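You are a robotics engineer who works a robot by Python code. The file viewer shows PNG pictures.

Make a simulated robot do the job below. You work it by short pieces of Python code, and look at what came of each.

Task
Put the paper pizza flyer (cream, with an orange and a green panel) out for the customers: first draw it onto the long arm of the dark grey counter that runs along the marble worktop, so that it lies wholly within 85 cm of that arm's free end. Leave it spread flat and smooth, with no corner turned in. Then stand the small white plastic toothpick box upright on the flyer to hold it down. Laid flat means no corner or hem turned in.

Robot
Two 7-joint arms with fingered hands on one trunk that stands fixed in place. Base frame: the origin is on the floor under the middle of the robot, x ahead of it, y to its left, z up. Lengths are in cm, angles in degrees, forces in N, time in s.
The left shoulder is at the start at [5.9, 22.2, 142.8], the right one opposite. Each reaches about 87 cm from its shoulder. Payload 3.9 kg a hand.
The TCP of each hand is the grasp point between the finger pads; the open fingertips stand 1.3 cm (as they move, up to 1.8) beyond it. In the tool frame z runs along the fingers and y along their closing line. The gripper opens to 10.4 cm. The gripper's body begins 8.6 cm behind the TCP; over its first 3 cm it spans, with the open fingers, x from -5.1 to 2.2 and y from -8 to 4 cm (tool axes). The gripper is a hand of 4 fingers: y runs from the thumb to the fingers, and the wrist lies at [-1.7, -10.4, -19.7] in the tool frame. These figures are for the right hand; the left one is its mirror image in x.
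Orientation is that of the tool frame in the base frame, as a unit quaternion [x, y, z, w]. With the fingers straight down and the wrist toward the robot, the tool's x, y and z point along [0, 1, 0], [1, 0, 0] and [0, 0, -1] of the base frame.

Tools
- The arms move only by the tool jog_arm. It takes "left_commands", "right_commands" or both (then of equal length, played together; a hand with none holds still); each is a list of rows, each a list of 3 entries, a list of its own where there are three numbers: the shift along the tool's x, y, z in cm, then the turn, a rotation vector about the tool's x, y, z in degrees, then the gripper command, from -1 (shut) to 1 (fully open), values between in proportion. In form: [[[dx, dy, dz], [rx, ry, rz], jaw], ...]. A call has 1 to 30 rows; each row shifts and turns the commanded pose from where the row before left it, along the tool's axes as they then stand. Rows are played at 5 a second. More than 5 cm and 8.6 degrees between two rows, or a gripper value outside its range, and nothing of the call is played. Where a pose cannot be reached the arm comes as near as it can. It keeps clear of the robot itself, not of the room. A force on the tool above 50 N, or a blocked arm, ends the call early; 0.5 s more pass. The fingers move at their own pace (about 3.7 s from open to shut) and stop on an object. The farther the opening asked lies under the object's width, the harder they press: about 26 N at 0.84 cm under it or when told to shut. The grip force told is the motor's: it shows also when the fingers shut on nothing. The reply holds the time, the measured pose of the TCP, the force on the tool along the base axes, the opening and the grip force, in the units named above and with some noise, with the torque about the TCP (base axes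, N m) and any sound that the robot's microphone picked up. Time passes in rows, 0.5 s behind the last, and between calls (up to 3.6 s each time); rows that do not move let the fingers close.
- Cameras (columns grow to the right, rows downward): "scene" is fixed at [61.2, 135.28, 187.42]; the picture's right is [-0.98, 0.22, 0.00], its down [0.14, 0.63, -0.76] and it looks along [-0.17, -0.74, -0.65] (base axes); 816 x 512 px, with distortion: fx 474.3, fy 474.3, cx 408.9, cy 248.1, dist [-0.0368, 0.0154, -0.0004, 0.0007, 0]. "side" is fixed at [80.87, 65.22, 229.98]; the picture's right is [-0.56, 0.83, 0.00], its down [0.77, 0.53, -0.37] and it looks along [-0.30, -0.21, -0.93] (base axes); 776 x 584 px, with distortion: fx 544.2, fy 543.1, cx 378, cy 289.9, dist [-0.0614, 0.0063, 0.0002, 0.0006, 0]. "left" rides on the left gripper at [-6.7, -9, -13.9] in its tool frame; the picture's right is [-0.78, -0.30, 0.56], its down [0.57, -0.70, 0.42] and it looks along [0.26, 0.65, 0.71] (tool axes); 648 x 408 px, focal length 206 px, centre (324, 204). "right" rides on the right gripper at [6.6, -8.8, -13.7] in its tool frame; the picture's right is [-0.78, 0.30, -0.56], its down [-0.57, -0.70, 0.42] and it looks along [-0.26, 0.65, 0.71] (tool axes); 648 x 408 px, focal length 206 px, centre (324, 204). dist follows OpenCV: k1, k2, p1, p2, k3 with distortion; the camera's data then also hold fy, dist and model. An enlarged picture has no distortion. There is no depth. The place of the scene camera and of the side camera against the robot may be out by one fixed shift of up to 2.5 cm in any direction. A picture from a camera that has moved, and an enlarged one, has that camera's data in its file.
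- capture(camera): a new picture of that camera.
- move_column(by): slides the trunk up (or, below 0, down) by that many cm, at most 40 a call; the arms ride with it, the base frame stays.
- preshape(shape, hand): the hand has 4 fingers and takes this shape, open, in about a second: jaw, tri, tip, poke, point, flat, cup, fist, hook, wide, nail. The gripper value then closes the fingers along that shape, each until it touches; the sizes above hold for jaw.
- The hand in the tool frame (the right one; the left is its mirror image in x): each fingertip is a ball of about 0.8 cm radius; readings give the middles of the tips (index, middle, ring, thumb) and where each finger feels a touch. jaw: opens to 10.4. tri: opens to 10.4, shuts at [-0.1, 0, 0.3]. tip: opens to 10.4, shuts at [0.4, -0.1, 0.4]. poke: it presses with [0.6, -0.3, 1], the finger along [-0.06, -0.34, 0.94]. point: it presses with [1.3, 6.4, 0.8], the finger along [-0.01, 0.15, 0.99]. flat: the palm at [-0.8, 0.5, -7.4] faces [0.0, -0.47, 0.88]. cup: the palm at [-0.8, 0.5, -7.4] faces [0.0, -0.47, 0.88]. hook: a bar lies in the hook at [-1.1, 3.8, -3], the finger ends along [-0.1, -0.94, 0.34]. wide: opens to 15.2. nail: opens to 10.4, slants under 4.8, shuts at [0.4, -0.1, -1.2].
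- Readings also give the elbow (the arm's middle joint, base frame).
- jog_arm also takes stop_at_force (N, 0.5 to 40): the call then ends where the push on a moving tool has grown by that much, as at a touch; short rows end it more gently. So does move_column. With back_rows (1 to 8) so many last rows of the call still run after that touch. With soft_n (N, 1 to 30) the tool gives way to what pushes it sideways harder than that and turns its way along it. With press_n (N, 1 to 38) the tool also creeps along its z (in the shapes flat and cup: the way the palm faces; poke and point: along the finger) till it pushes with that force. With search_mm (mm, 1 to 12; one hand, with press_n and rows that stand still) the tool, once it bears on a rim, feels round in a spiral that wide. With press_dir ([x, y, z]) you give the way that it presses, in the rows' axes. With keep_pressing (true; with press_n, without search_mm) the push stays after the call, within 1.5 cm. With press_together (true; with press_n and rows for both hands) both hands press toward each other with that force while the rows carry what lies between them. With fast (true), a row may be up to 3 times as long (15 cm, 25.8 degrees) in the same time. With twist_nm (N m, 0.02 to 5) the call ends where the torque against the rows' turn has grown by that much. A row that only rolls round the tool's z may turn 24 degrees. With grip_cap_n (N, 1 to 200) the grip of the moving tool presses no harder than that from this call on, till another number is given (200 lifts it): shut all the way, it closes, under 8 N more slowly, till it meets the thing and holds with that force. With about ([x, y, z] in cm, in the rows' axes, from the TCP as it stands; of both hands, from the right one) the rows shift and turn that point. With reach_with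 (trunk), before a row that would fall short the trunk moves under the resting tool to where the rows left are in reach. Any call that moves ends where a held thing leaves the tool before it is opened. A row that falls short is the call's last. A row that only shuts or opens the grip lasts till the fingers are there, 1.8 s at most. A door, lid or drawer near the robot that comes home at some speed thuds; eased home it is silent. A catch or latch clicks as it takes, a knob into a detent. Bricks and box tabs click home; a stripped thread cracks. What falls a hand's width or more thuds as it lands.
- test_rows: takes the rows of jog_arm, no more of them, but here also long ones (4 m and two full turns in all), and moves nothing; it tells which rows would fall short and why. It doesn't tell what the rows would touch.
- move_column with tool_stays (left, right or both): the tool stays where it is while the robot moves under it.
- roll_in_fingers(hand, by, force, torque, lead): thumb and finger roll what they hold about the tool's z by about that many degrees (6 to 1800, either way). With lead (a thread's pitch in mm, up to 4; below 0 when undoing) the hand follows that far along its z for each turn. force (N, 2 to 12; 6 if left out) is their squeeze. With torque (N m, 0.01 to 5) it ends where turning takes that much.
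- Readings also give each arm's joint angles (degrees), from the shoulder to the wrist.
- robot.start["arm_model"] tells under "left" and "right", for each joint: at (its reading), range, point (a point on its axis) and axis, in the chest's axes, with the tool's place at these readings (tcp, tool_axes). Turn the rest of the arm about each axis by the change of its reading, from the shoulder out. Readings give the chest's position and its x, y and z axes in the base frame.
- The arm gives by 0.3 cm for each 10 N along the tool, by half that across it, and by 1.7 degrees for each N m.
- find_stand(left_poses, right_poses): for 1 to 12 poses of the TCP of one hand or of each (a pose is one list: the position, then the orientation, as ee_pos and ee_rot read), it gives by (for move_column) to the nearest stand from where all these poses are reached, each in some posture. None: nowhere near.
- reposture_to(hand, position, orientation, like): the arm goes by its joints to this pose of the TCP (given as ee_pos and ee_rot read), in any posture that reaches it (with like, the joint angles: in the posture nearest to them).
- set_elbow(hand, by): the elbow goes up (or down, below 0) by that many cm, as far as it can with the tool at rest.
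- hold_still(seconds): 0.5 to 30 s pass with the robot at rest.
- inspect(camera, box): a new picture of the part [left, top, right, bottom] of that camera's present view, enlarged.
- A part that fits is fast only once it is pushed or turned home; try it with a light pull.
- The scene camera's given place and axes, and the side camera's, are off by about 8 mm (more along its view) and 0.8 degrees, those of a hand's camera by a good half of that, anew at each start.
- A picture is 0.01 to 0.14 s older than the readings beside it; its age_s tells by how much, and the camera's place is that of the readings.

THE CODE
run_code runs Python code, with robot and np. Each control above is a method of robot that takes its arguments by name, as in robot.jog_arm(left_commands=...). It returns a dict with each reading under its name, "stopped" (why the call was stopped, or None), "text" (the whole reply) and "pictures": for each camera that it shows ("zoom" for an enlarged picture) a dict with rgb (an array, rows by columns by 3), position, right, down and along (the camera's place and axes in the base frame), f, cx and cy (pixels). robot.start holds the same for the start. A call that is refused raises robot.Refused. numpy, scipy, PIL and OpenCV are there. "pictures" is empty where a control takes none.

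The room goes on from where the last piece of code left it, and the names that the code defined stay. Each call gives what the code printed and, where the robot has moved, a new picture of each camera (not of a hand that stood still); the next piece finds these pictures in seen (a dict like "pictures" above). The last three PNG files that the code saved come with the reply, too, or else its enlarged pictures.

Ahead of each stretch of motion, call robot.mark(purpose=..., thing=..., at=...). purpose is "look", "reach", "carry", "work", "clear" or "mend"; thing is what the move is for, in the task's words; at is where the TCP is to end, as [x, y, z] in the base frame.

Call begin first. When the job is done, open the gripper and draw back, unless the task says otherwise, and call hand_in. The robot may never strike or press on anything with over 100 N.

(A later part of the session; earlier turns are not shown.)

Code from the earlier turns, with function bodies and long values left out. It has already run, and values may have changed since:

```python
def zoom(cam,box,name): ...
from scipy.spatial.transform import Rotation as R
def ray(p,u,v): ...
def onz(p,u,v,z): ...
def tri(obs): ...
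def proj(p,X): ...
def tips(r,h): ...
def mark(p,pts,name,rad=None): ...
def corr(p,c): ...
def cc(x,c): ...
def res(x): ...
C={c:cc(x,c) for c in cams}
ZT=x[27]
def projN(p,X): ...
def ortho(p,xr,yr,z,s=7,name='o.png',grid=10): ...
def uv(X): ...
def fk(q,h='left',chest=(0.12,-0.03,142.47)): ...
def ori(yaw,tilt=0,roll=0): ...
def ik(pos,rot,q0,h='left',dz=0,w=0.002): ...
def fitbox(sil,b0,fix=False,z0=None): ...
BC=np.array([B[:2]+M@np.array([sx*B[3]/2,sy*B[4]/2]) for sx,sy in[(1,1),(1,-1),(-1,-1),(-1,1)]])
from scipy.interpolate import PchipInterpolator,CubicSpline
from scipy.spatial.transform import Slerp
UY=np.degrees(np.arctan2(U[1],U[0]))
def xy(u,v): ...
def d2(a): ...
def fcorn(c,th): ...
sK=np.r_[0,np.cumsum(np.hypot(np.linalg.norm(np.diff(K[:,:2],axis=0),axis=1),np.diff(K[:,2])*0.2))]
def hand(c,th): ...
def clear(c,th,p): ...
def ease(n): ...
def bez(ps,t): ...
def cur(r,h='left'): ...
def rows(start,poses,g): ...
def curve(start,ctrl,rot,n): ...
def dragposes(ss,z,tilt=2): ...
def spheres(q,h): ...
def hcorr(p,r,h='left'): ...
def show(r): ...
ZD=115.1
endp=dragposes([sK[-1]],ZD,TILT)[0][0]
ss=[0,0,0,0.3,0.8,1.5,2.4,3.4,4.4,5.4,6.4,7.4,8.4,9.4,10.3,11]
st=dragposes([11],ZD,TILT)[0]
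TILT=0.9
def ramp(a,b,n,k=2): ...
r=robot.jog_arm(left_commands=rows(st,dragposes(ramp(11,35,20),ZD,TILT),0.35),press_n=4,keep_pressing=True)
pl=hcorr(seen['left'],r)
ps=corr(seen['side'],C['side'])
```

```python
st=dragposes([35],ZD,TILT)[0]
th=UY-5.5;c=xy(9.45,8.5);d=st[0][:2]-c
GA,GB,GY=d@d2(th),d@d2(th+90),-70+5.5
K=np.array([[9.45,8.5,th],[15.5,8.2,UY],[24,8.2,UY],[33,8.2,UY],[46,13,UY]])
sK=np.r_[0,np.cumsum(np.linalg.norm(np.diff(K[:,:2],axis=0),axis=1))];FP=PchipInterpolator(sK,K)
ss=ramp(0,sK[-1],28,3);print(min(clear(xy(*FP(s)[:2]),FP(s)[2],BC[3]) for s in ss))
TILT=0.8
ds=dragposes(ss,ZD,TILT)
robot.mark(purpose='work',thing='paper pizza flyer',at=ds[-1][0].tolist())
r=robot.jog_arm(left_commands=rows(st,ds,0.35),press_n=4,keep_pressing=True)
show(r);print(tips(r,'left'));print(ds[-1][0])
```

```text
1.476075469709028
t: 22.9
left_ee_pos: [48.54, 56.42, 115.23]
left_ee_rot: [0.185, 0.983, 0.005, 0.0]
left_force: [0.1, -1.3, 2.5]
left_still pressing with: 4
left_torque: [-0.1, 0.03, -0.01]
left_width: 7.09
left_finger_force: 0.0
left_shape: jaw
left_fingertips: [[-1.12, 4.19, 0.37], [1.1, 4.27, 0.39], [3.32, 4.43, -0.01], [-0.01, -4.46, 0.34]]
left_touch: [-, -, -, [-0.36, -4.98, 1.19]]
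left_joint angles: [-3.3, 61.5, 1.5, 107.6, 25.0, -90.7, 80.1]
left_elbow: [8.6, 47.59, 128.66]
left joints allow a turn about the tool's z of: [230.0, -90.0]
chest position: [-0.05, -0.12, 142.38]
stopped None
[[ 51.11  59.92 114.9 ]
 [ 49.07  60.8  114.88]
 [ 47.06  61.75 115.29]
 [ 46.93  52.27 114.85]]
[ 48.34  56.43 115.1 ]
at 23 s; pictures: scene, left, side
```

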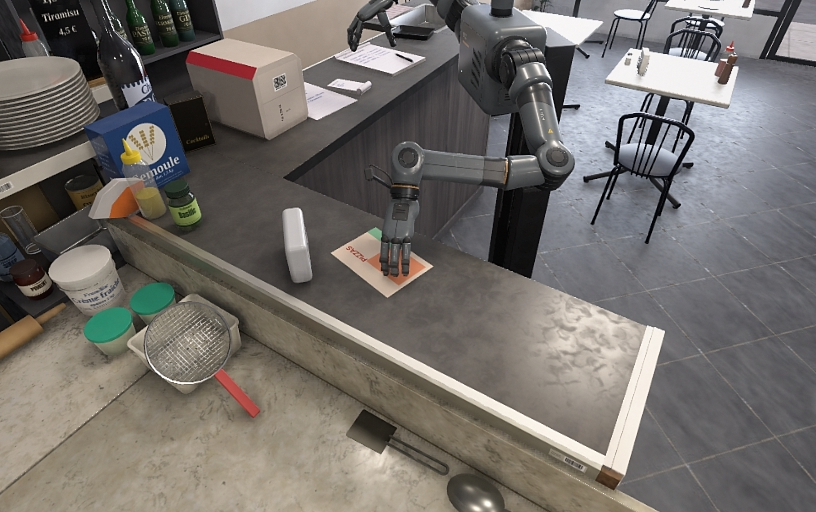

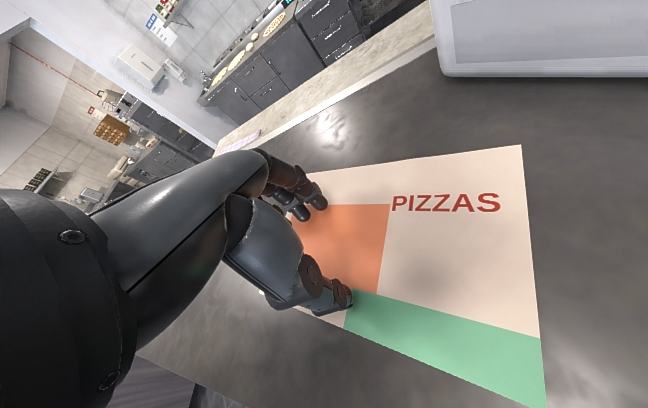

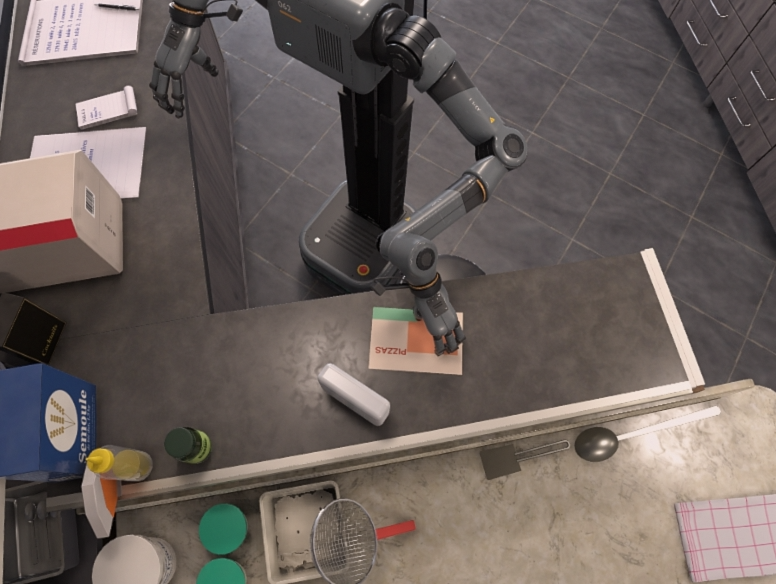

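```python
zf=corr(zoom('side',[300,290,490,435],'zf.png'),C['side'])
zg=corr(zoom('scene',[270,195,450,310],'zg.png'),C['scene'])
pl=hcorr(seen['left'],r);ps=corr(seen['side'],C['side'])
F=np.array([onz(ps,*q,ZT+.1) for q in[(369,369),(372.5,307.5),(463,312),(462,374.5)]]);print(uv(F),F.mean(0))
print('box base in hand cam',[onz(pl,*q,ZT+.5) for q in[(470,76),(640,76)]])
pg=np.array([69.6,50.2,120.2])
s0=cur(r)
up=curve(s0,[[48.5,56.4,128],[52,55,134],[66,51,133],[69.6,50.2,128.5]],ori(0.7,0),20)
g=np.r_[0.35,0.35,np.ones(18)]
for p,q in up:
    t=p+q.apply([[-1.2,6,.4],[3.5,6,0],[0,-6,0]]);print(p,t[:,0],t[:,2].min()-.8)
print(robot.test_rows(left_commands=rows(s0,up+[(pg,ori(0.7))],1))['text'])
```

```text
zf.png (584, 776, 3) {'position': array([ 80.87,  65.22, 229.98]), 'right': array([-0.56,  0.83,  0.  ]), 'down': array([ 0.77,  0.53, -0.37]), 'along': array([-0.3 , -0.21, -0.93]), 'f': 2171.6, 'cx': 319.8, 'cy': -0.4, 'age_s': 0.111}
zg.png (510, 816, 3) {'position': array([ 61.2 , 135.28, 187.42]), 'right': array([-0.98,  0.22,  0.  ]), 'down': array([ 0.14,  0.63, -0.76]), 'along': array([-0.17, -0.74, -0.65]), 'f': 2094.8, 'cx': 625.3, 'cy': 235.2, 'age_s': 0.091}
[[33.58 17.78]
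 [36.43  4.03]
 [56.32  8.17]
 [53.17 22.05]] [ 51.23  54.84 113.94]
box base in hand cam [array([ 67.56,  56.05, 114.34]), array([ 67.69,  47.2 , 114.34])]
[ 48.54  56.42 115.6 ] [51.88 47.52 46.31] 114.4544830324539
[ 48.55  56.41 116.63] [52.02 47.7  46.19] 115.48334085456564
[ 48.61  56.38 118.18] [52.28 48.03 46.04] 117.03590810695394
[ 48.78  56.32 120.1 ] [52.69 48.55 45.93] 118.95244884471039
[ 49.12  56.19 122.22] [53.32 49.33 45.95] 121.06495022663776
[ 49.72  55.98 124.37] [54.21 50.41 46.19] 123.20976762297029
[ 50.63  55.68 126.4 ] [55.44 51.86 46.73] 125.23873152960238
[ 51.9   55.26 128.19] [57.01 53.7  47.64] 127.02837342288947
[ 53.54  54.74 129.66] [58.92 55.92 48.93] 128.48682778375604
[ 55.51  54.14 130.73] [61.13 58.45 50.58] 129.5579982269374
[ 57.71  53.48 131.4 ] [63.52 61.2  52.49] 130.22273223724662
[ 60.02  52.8  131.68] [65.97 64.01 54.56] 130.49700225623306
[ 62.28  52.15 131.61] [68.34 66.74 56.64] 130.42739416522946
[ 64.36  51.57 131.28] [70.46 69.22 58.58] 130.08450052319137
[ 66.13  51.08 130.75] [72.25 71.32 60.25] 129.5550447348265
[ 67.52  50.72 130.13] [73.63 72.99 61.57] 128.93366665939797
[ 68.51  50.46 129.51] [74.59 74.2  62.53] 128.3152335170889
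[ 69.15  50.3  128.99] [75.2  74.98 63.16] 127.78827324017014
[ 69.49  50.22 128.63] [75.52 75.42 63.49] 127.42965597932375
[ 69.6  50.2 128.5] [75.61 75.56 63.6 ] 127.3
every row is in reach
left fingertips at the last pose, as now bent (base frame): [[73.7, 49.1, 119.6], [73.8, 51.3, 119.6], [73.7, 53.5, 120.0], [65.1, 50.1, 119.7]]
at 23 s; pictures: scene, side, zf.png, zg.png
```

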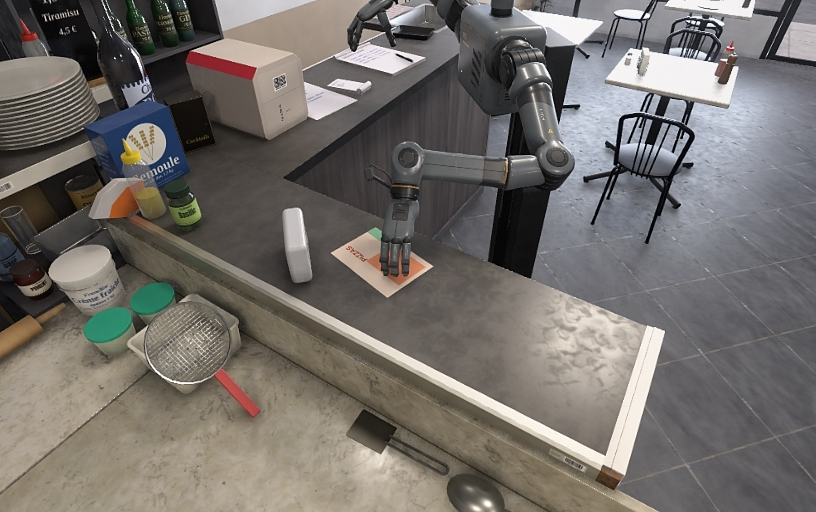

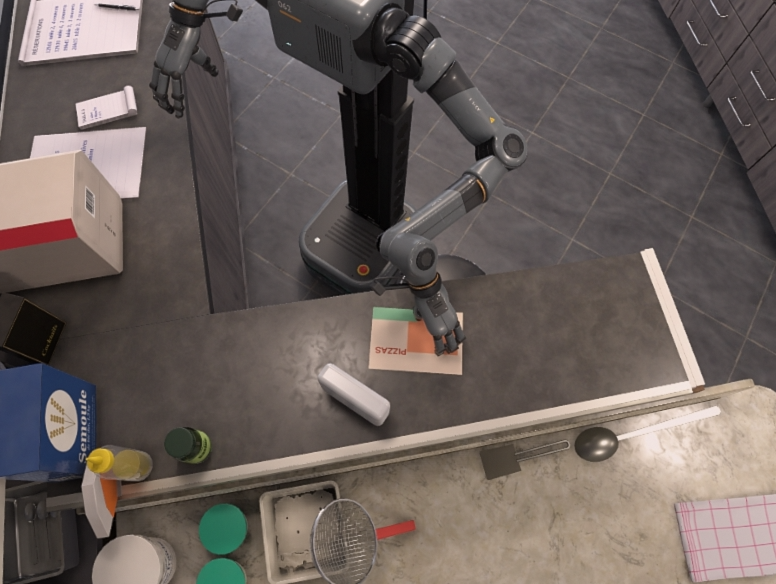

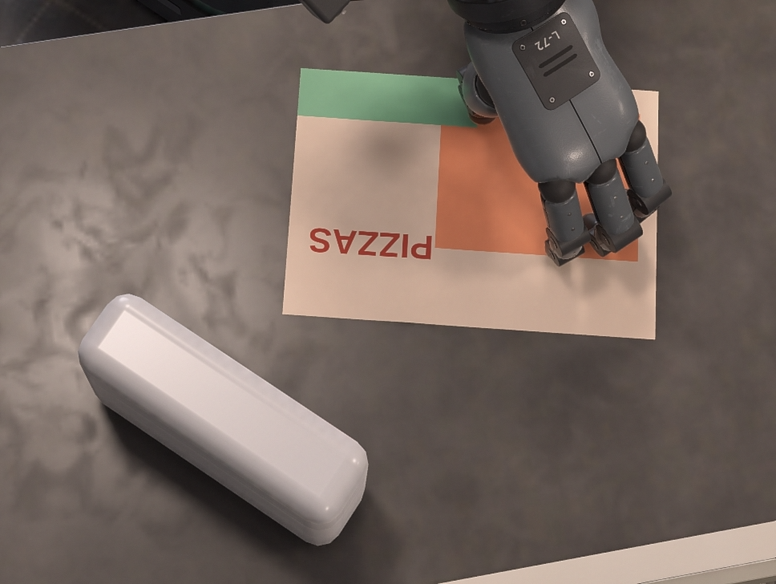

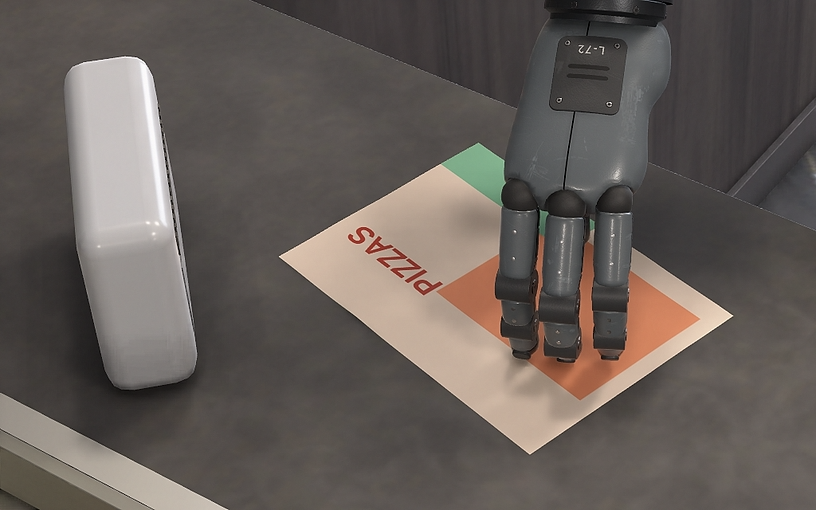

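```python
def spline_path(pts,n,k=3):
    pts=np.array(pts,float);s=np.r_[0,np.cumsum(np.linalg.norm(np.diff(pts,axis=0),axis=1))]
    f=PchipInterpolator(s,pts);ss=ramp(0,s[-1],n,k);return f(ss),ss,s
def sm(t):t=np.clip(t,0,1);return t*t*(3-2*t)
pg=np.array([69.6,50.8,120.6]);Rb=ori(0.7)
pp,ss,sk=spline_path([s0[0],s0[0]+[0,0,3],[51,55.6,125],[58,53.5,130],[66.5,51.3,130],[69.4,50.8,127],[69.6,50.8,124.5],pg],26,4)
sl=Slerp([0,1],R.concatenate([s0[1],Rb]))
up=[(p,sl(sm((s-2)/(sk[4]+1-2)))) for p,s in zip(pp,ss)]
for p,q in up[8:21]:
    t=p+q.apply([[-1.2,5.2,.4],[3.5,5.2,0],[0,-5.2,0]]);print(p,t[:,0],round(t[:,2].min()-.8,1))
rw=rows(s0,up,np.where(ss<2,0.35,0.7));print(max(np.linalg.norm(a[1]) for a in rw))
if max(np.linalg.norm(a[1]) for a in rw)<8.5:
    robot.mark(purpose='reach',thing='small white plastic toothpick box',at=pg.tolist())
    r=robot.jog_arm(left_commands=rw);show(r);print(tips(r,'left'))
```

```text
[ 52.17  55.23 126.5 ] [56.61 53.2  48.59] 125.3
[ 53.49  54.82 127.81] [58.24 55.21 49.51] 126.6
[ 54.99  54.37 128.95] [59.99 57.39 50.65] 127.8
[ 56.57  53.91 129.74] [61.75 59.62 51.93] 128.6
[ 58.13  53.46 130.  ] [63.42 61.76 53.26] 128.8
[ 59.78  53.   130.  ] [65.11 63.91 54.75] 128.8
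[ 61.56  52.51 130.  ] [66.89 66.1  56.44] 128.8
[ 63.37  52.03 130.  ] [68.66 68.21 58.19] 128.8
[ 65.08  51.61 130.  ] [70.33 70.12 59.89] 128.8
[ 66.59  51.28 130.  ] [71.81 71.73 61.39] 128.8
[ 68.1   51.   129.14] [73.31 73.25 62.9 ] 127.9
[ 69.24  50.82 127.53] [74.46 74.4  64.04] 126.3
[ 69.53  50.8  125.9 ] [74.75 74.69 64.33] 124.7
6.6159177847856
t: 28.4
left_ee_pos: [69.55, 50.77, 120.44]
left_ee_rot: [0.702, 0.712, 0.003, -0.002]
left_force: [0.9, -0.1, -0.1]
left_torque: [0.03, -0.01, 0.01]
left_width: 8.82
left_finger_force: 0.1
left_shape: jaw
left_fingertips: [[-1.11, 5.01, 0.37], [1.11, 5.18, 0.44], [3.4, 5.29, -0.01], [0.06, -5.23, 0.35]]
left_joint angles: [41.1, 56.6, -15.8, 66.1, 57.6, -66.4, 1.2]
left_elbow: [25.36, 43.73, 133.52]
left joints allow a turn about the tool's z of: [30.0, -100.0]
chest position: [0.11, 0.09, 142.57]
stopped None
[[ 74.58  49.73 120.07]
 [ 74.71  51.96 120.02]
 [ 74.79  54.24 120.48]
 [ 64.32  50.76 120.08]]
at 28 s; pictures: scene, left, side
```

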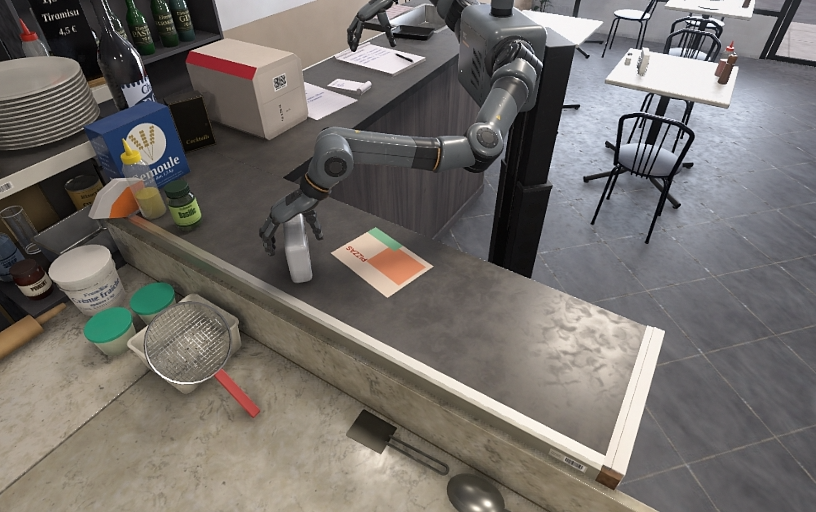

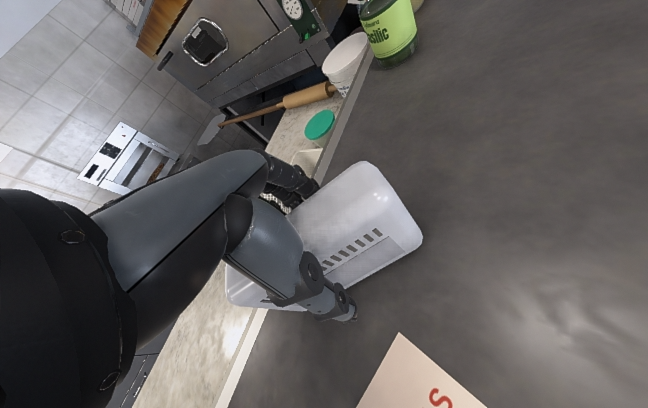

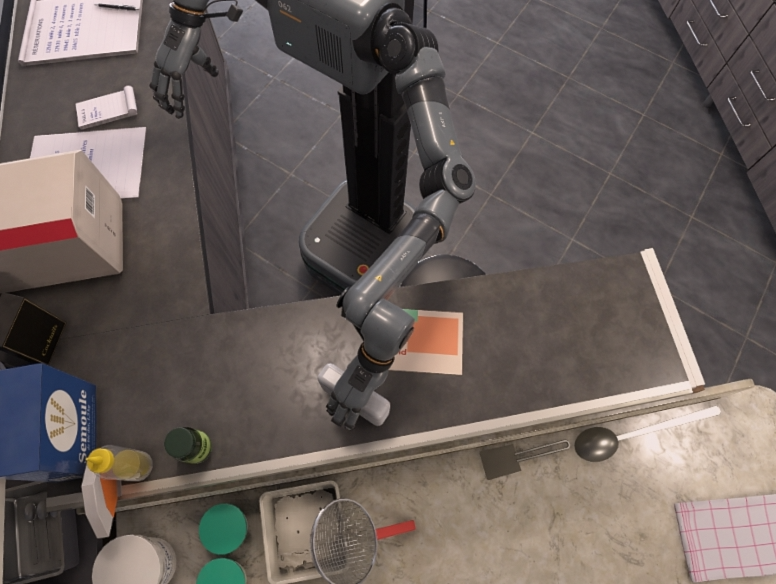

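```python
r=robot.jog_arm(left_commands=[[[0,0,0],[0,0,0],-1]]*2,grip_cap_n=14);show(r);print(tips(r,'left'))
zg=corr(zoom('scene',[250,185,450,310],'zg.png'),C['scene'])
```

```text
t: 31.2
left_ee_pos: [69.56, 50.76, 120.48]
left_ee_rot: [0.702, 0.712, 0.003, -0.002]
left_force: [0.0, -0.2, -1.0]
left_mean force: [-0.11, -0.02, 0.02]
left_torque: [-0.01, -0.04, -0.01]
left_width: 3.67
left_finger_force: 14.0
left_shape: jaw
left_fingertips: [[-0.88, 2.36, 0.34], [1.08, 2.4, 0.49], [3.24, 2.35, 0.01], [0.04, -3.18, 0.41]]
left_touch: [[-0.89, 1.92, 0.39], [1.12, 1.92, 0.41], [3.12, 1.78, 0.02], [0.03, -2.64, 0.34]]
left_joint angles: [41.1, 56.6, -15.8, 66.2, 57.6, -66.4, 1.2]
left_elbow: [25.36, 43.73, 133.52]
left joints allow a turn about the tool's z of: [30.0, -100.0]
chest position: [0.11, 0.09, 142.57]
stopped None
[[ 71.93  49.92 120.14]
 [ 71.95  51.88 120.  ]
 [ 71.86  54.03 120.5 ]
 [ 66.38  50.76 120.07]]
zg.png (510, 816, 3) {'position': array([ 61.2 , 135.28, 187.42]), 'right': array([-0.98,  0.22,  0.  ]), 'down': array([ 0.14,  0.63, -0.76]), 'along': array([-0.17, -0.74, -0.65]), 'f': 1925.2, 'cx': 648.8, 'cy': 257.1, 'age_s': 0.108}
at 31 s; pictures: scene, left, side, zg.png
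```

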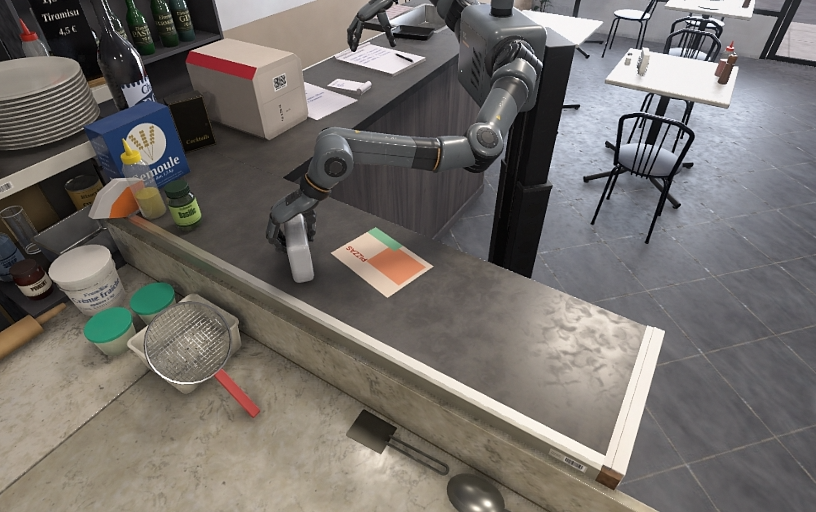

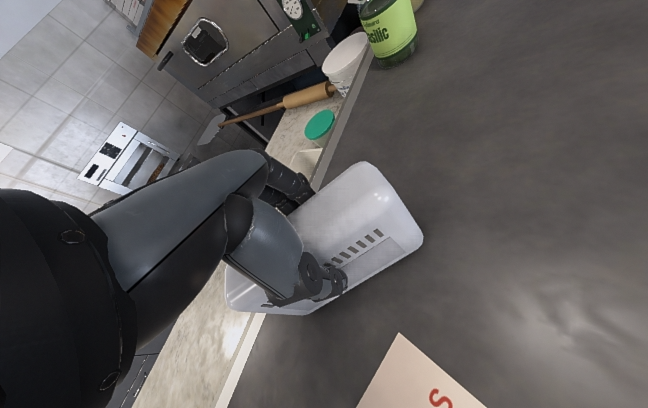

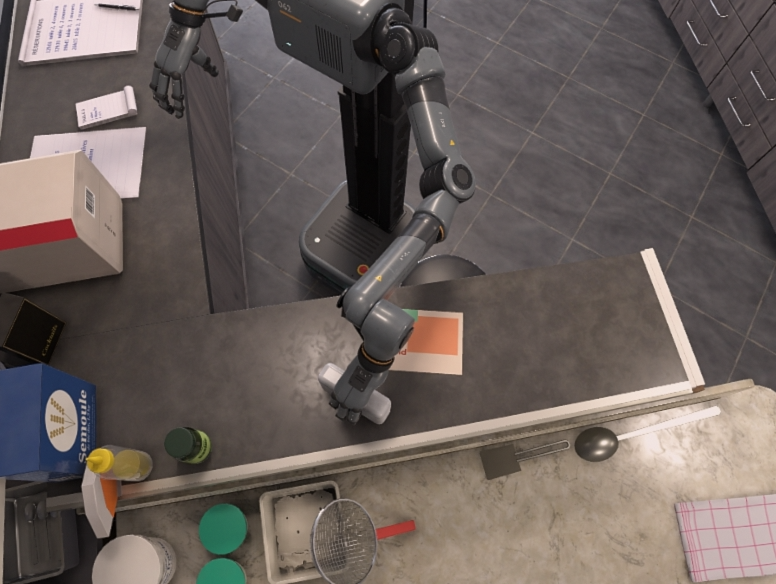

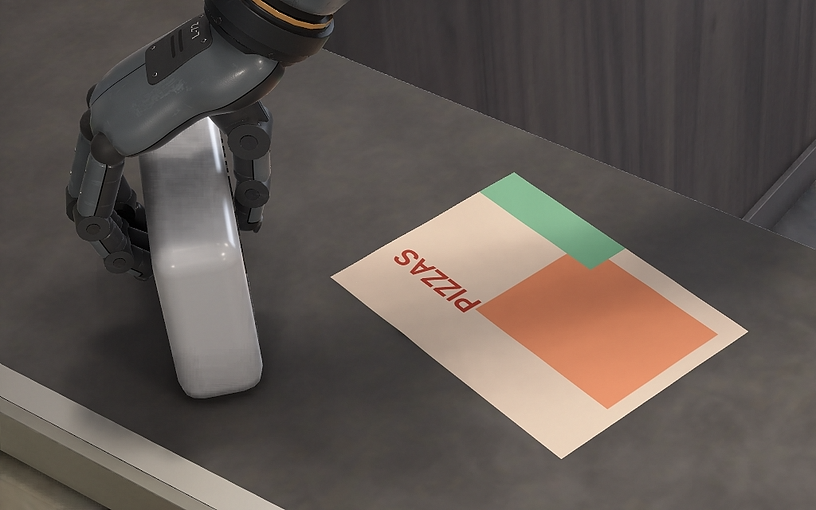

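```python
F2=np.array([onz(zg,*q,ZT+.1) for q in[(331,276),(514,172),(748,332),(562,459)]]);print(uv(F2),F2.mean(0))
fc=(F.mean(0)+F2.mean(0))/2
Rp=ori(30);pt=fc-Rp.apply([0.35,-0.36,0]);pt[2]=120.6
s1=(pg,Rb)
pp,ss,sk=spline_path([pg,pg+[0,0,2],pg*0.8+pt*0.2+[0,0,4.5],pg*0.2+pt*0.8+[0,0,4.5],pt+[0,0,2.5],pt+[0,0,1.2]],18,3)
sl=Slerp([0,1],R.concatenate([Rb,Rp]))
ca=[(p,sl(sm((s-2)/(sk[4]-2)))) for p,s in zip(pp,ss)]
robot.mark(purpose='carry',thing='small white plastic toothpick box',at=pt.tolist())
r=robot.jog_arm(left_commands=rows(s1,ca,-1));show(r);print(pt)
zg=corr(zoom('scene',[300,185,470,310],'zg.png'),C['scene'])
```

```text
[[33.54 17.59]
 [36.58  3.91]
 [56.19  8.37]
 [53.14 22.04]] [ 51.23  54.81 113.94]
t: 35.3
left_ee_pos: [51.62, 54.68, 121.54]
left_ee_rot: [0.499, 0.866, 0.003, -0.001]
left_force: [0.0, -1.3, -1.1]
left_torque: [0.02, -0.03, 0.0]
left_width: 3.64
left_finger_force: 13.5
left_shape: jaw
left_fingertips: [[-0.88, 2.36, 0.34], [1.08, 2.4, 0.49], [3.24, 2.35, 0.01], [0.04, -3.18, 0.41]]
left_touch: [[-0.91, 1.88, 0.41], [1.12, 1.83, 0.47], [3.09, 1.81, 0.04], [-0.02, -2.62, 0.27]]
left_joint angles: [-5.4, 66.4, 13.2, 109.6, 45.3, -76.1, 41.6]
left_elbow: [8.05, 49.09, 131.47]
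left joints allow a turn about the tool's z of: [130.0, -140.0]
chest position: [-0.09, 0.02, 142.49]
stopped None
[ 51.72  54.71 120.6 ]
zg.png (510, 816, 3) {'position': array([ 61.2 , 135.28, 187.42]), 'right': array([-0.98,  0.22,  0.  ]), 'down': array([ 0.14,  0.63, -0.76]), 'along': array([-0.17, -0.74, -0.65]), 'f': 1929.2, 'cx': 505.6, 'cy': 257.3, 'age_s': 0.104}
at 35 s; pictures: scene, left, side, zg.png
```

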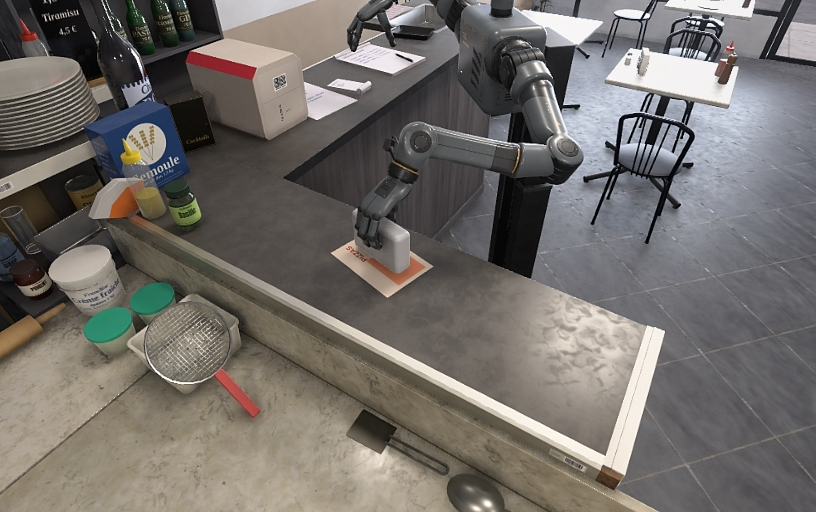

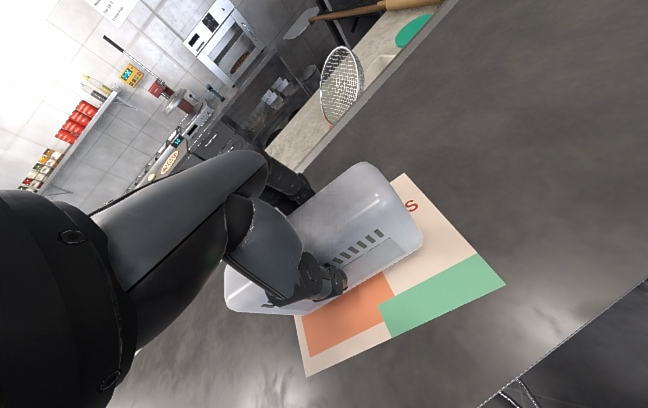

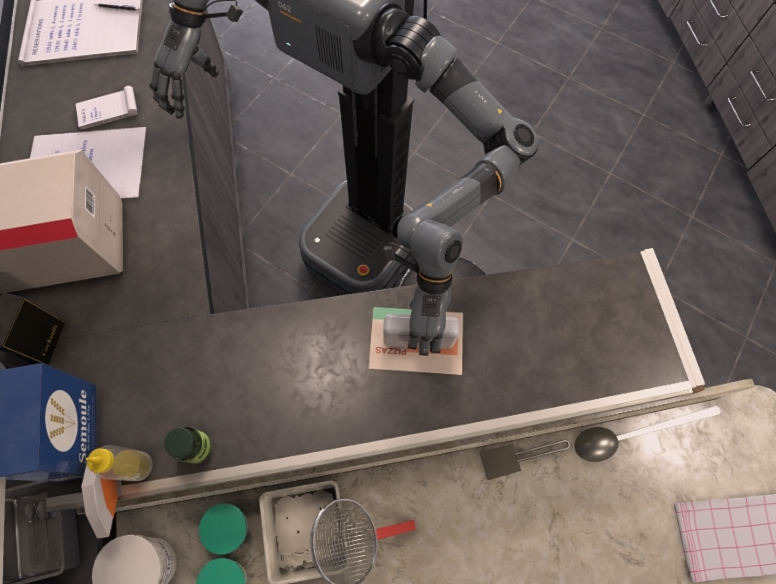

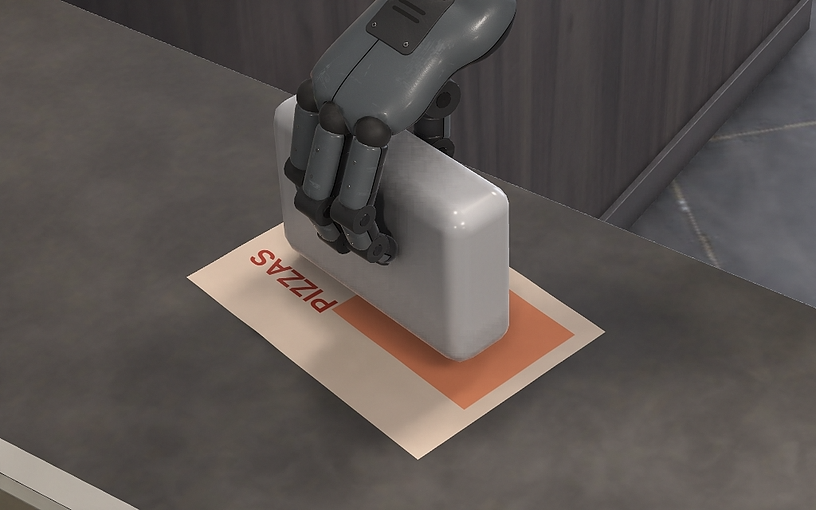

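```python
r=robot.jog_arm(left_commands=[[[0,0,d],[0,0,0],-1] for d in[.35,.3,.2,.15,.12,.12,.12,.12,.12]],stop_at_force=3);show(r)
```

```text
t: 37.5
left_ee_pos: [51.7, 54.7, 120.46]
left_ee_rot: [0.499, 0.866, 0.003, -0.001]
left_force: [0.2, 0.0, 2.4]
left_torque: [0.0, 0.02, -0.05]
left_width: 3.64
left_finger_force: 14.3
left_shape: jaw
left_fingertips: [[-0.88, 2.36, 0.34], [1.08, 2.4, 0.49], [3.24, 2.35, 0.01], [0.04, -3.18, 0.41]]
left_touch: [[-0.94, 1.89, 0.31], [1.1, 1.87, 0.41], [3.15, 1.78, 0.06], [0.02, -2.59, 0.32]]
left_joint angles: [-5.5, 65.7, 12.0, 109.0, 44.2, -74.9, 41.7]
left_elbow: [7.68, 48.96, 131.03]
left joints allow a turn about the tool's z of: [130.0, -140.0]
chest position: [-0.09, -0.02, 142.49]
stopped in row 9 (left hand): the force on the tool changed by as much as was asked; the commanded pose now lies on the row's line, as far along as the tool got
stopped stopped in row 9 (left hand): the force on the tool changed by as much as was asked; the commanded pose now lies on the row's line, as far along as the tool got
at 37 s; pictures: scene, left, side
```

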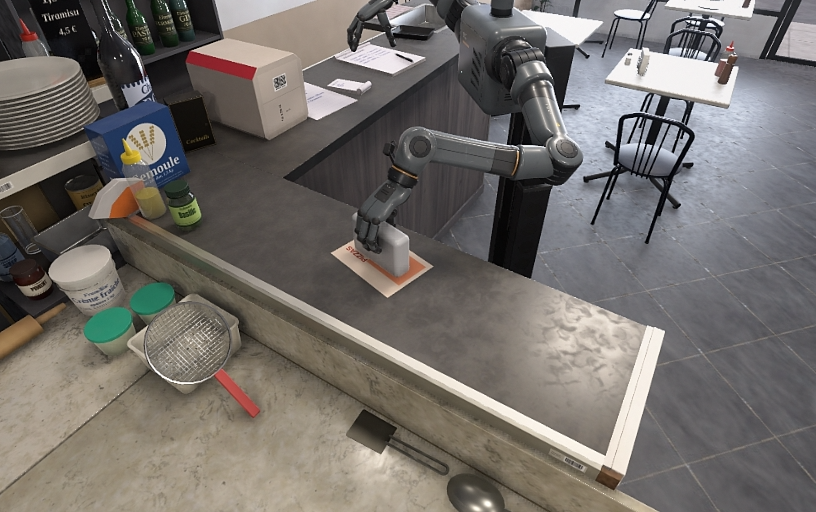

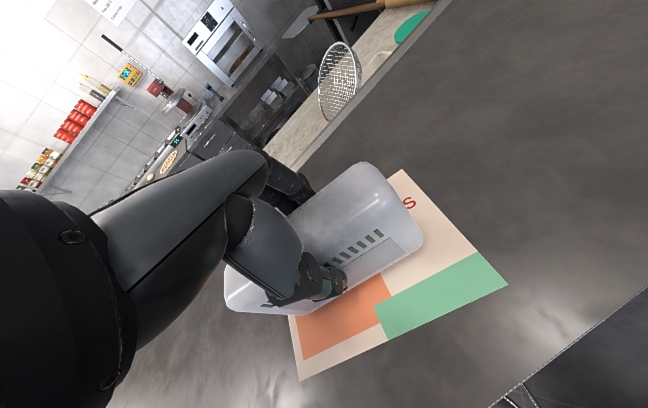

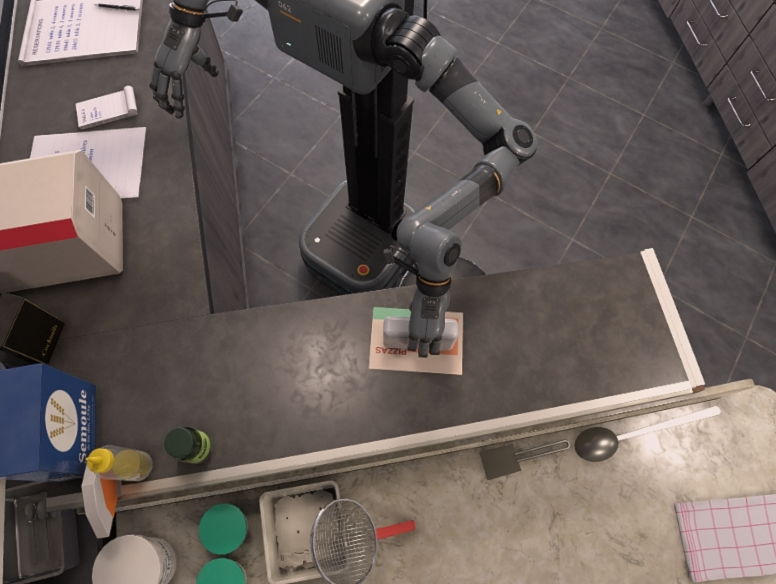

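```python
s2=cur(r);pe=np.array([41,47,141.])
pp,ss,sk=spline_path([s2[0],s2[0]+[0,0,4],s2[0]+[0,0,8.5],s2[0]+[-3,-2.2,15],pe],14,3)
rt=rows(s2,[(p,s2[1]) for p in pp],1)
t=robot.test_rows(left_commands=rt)['text'];print(t)
if t.startswith('every'):
    robot.mark(purpose='clear',thing='small white plastic toothpick box',at=pe.tolist())
    r=robot.jog_arm(left_commands=[[[0,0,0],[0,0,0],0.7]]);show(r)
    if r['left_width']>7.5:
        r=robot.jog_arm(left_commands=rt);show(r)
zg=corr(zoom('scene',[300,185,470,310],'zg.png'),C['scene'])
zf=corr(zoom('side',[345,285,490,395],'zf.png'),C['side'])
```

```text
every row is in reach
left fingertips at the last pose, as now bent (base frame): [[43.4, 47.5, 140.6], [42.4, 49.2, 140.6], [41.4, 51.0, 141.0], [38.1, 45.4, 140.7]]
t: 39.0
left_ee_pos: [51.65, 54.73, 120.41]
left_ee_rot: [0.499, 0.866, 0.003, -0.001]
left_force: [0.4, 1.4, -0.3]
left_mean force: [0.27, -0.22, 0.34]
left_torque: [0.02, -0.01, -0.01]
left_width: 8.98
left_finger_force: 0.1
left_shape: jaw
left_fingertips: [[-1.18, 5.07, 0.42], [1.08, 5.23, 0.44], [3.39, 5.19, 0.15], [-0.02, -5.35, 0.3]]
left_joint angles: [-5.8, 65.6, 12.2, 109.1, 44.1, -74.8, 41.6]
left_elbow: [8.02, 48.98, 131.06]
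left joints allow a turn about the tool's z of: [130.0, -140.0]
chest position: [-0.08, 0.0, 142.49]
stopped None
t: 42.2
left_ee_pos: [40.9, 47.02, 141.03]
left_ee_rot: [0.499, 0.866, 0.003, 0.0]
left_force: [0.9, -0.8, -0.3]
left_torque: [0.0, -0.03, -0.01]
left_width: 9.46
left_finger_force: 0.1
left_shape: jaw
left_fingertips: [[-1.16, 5.93, 0.27], [1.17, 6.02, 0.4], [3.54, 6.03, 0.01], [-0.04, -5.97, 0.13]]
left_joint angles: [-13.9, 76.3, 49.0, 131.1, 70.0, -103.9, 49.5]
left_elbow: [5.15, 50.65, 137.68]
left joints allow a turn about the tool's z of: [130.0, -50.0]
chest position: [0.05, 0.0, 142.37]
stopped None
zg.png (510, 816, 3) {'position': array([ 61.2 , 135.28, 187.42]), 'right': array([-0.98,  0.22,  0.  ]), 'down': array([ 0.14,  0.63, -0.76]), 'along': array([-0.17, -0.74, -0.65]), 'f': 1929.2, 'cx': 505.6, 'cy': 257.3, 'age_s': 0.117}
zf.png (584, 776, 3) {'position': array([ 80.87,  65.22, 229.98]), 'right': array([-0.56,  0.83,  0.  ]), 'down': array([ 0.77,  0.53, -0.37]), 'along': array([-0.3 , -0.21, -0.93]), 'f': 2867.0, 'cx': 178.7, 'cy': 26.0, 'age_s': 0.095}
at 43 s; pictures: scene, left, side, zg.png, zf.png
```

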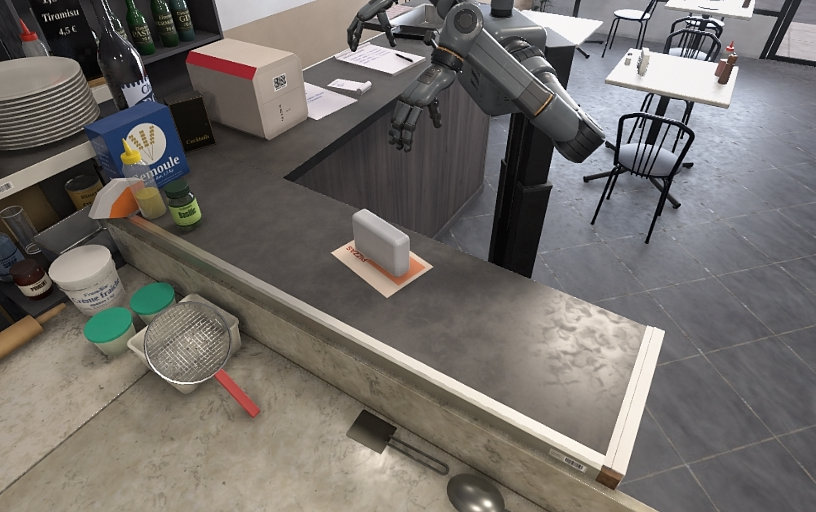

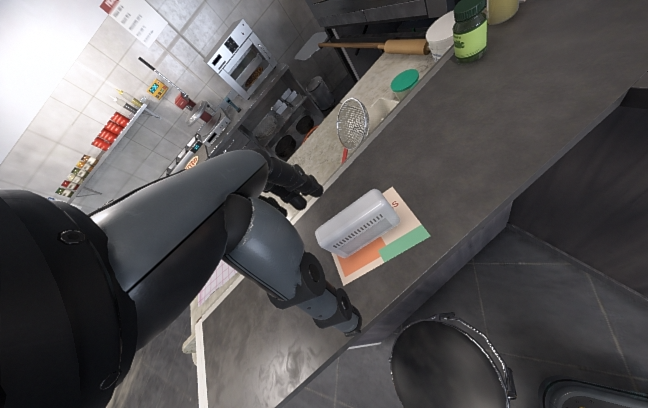

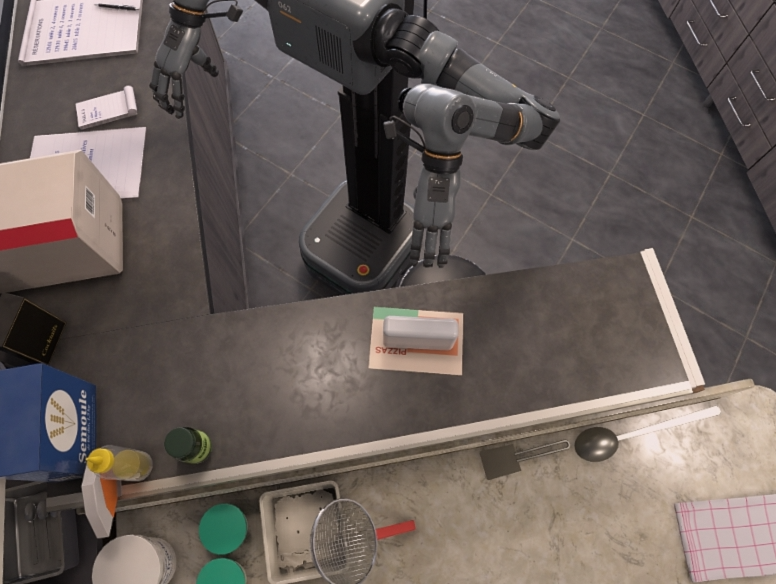

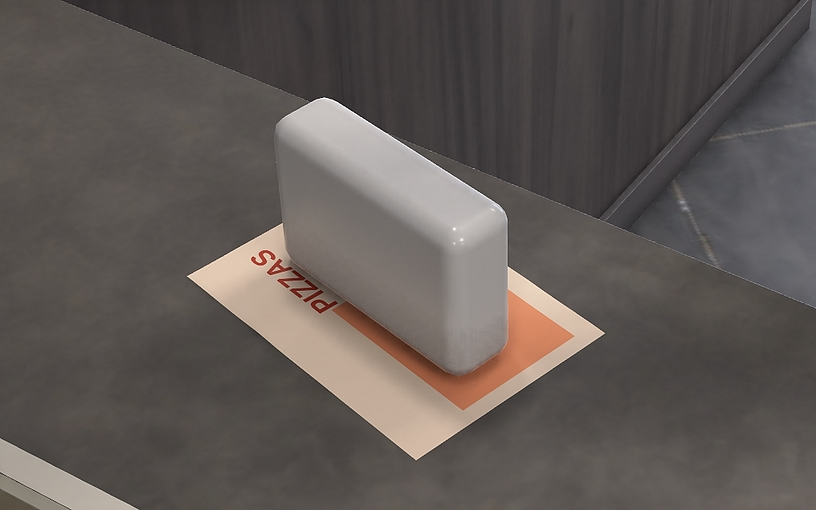

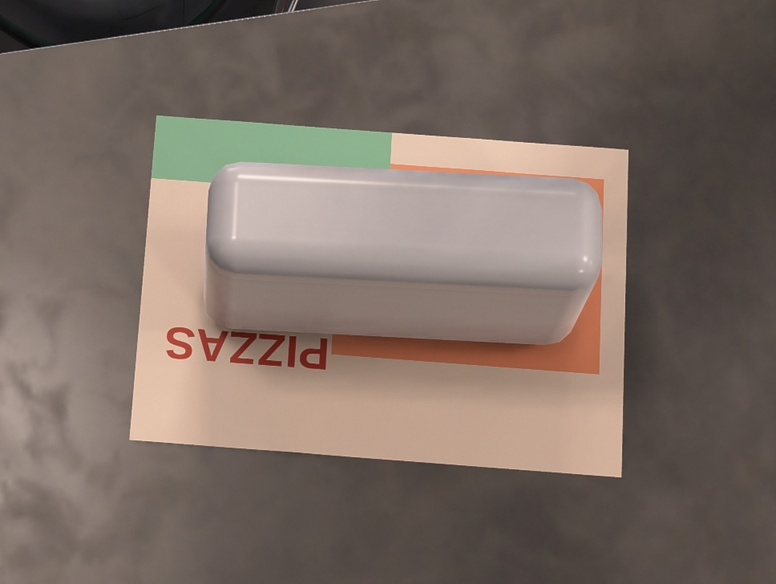

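```python
F3=np.array([onz(zf,*q,ZT+.1) for q in[(130,440),(156.5,115.5),(628.5,150),(621.5,477)]])
print('from free end',104.6-uv(F3)[:,0],'from inner edge',uv(F3)[:,1],'sides',[round(np.linalg.norm(F3[i]-F3[i-1]),2) for i in range(4)])
print([tri([(zf,*a),(zg,*b)]) for a,b in[((130,440),(187,276)),((628.5,150),(605,333)),((621.5,477),(416,460))]])
```

```text
from free end [71.04 67.86 48.29 51.49] from inner edge [17.61  3.92  8.49 22.17] sides [np.float64(20.08), np.float64(14.06), np.float64(20.1), np.float64(14.05)]
[(array([ 62.37,  49.8 , 113.98]), [0.0, 0.0]), (array([ 40.14,  60.05, 114.07]), [0.0, 0.0]), (array([ 52.25,  67.13, 114.02]), [0.01, 0.01])]
at 43 s; pictures: none, as the robot has not moved
```

Request:
hand_in()

```text
Handed in.
```

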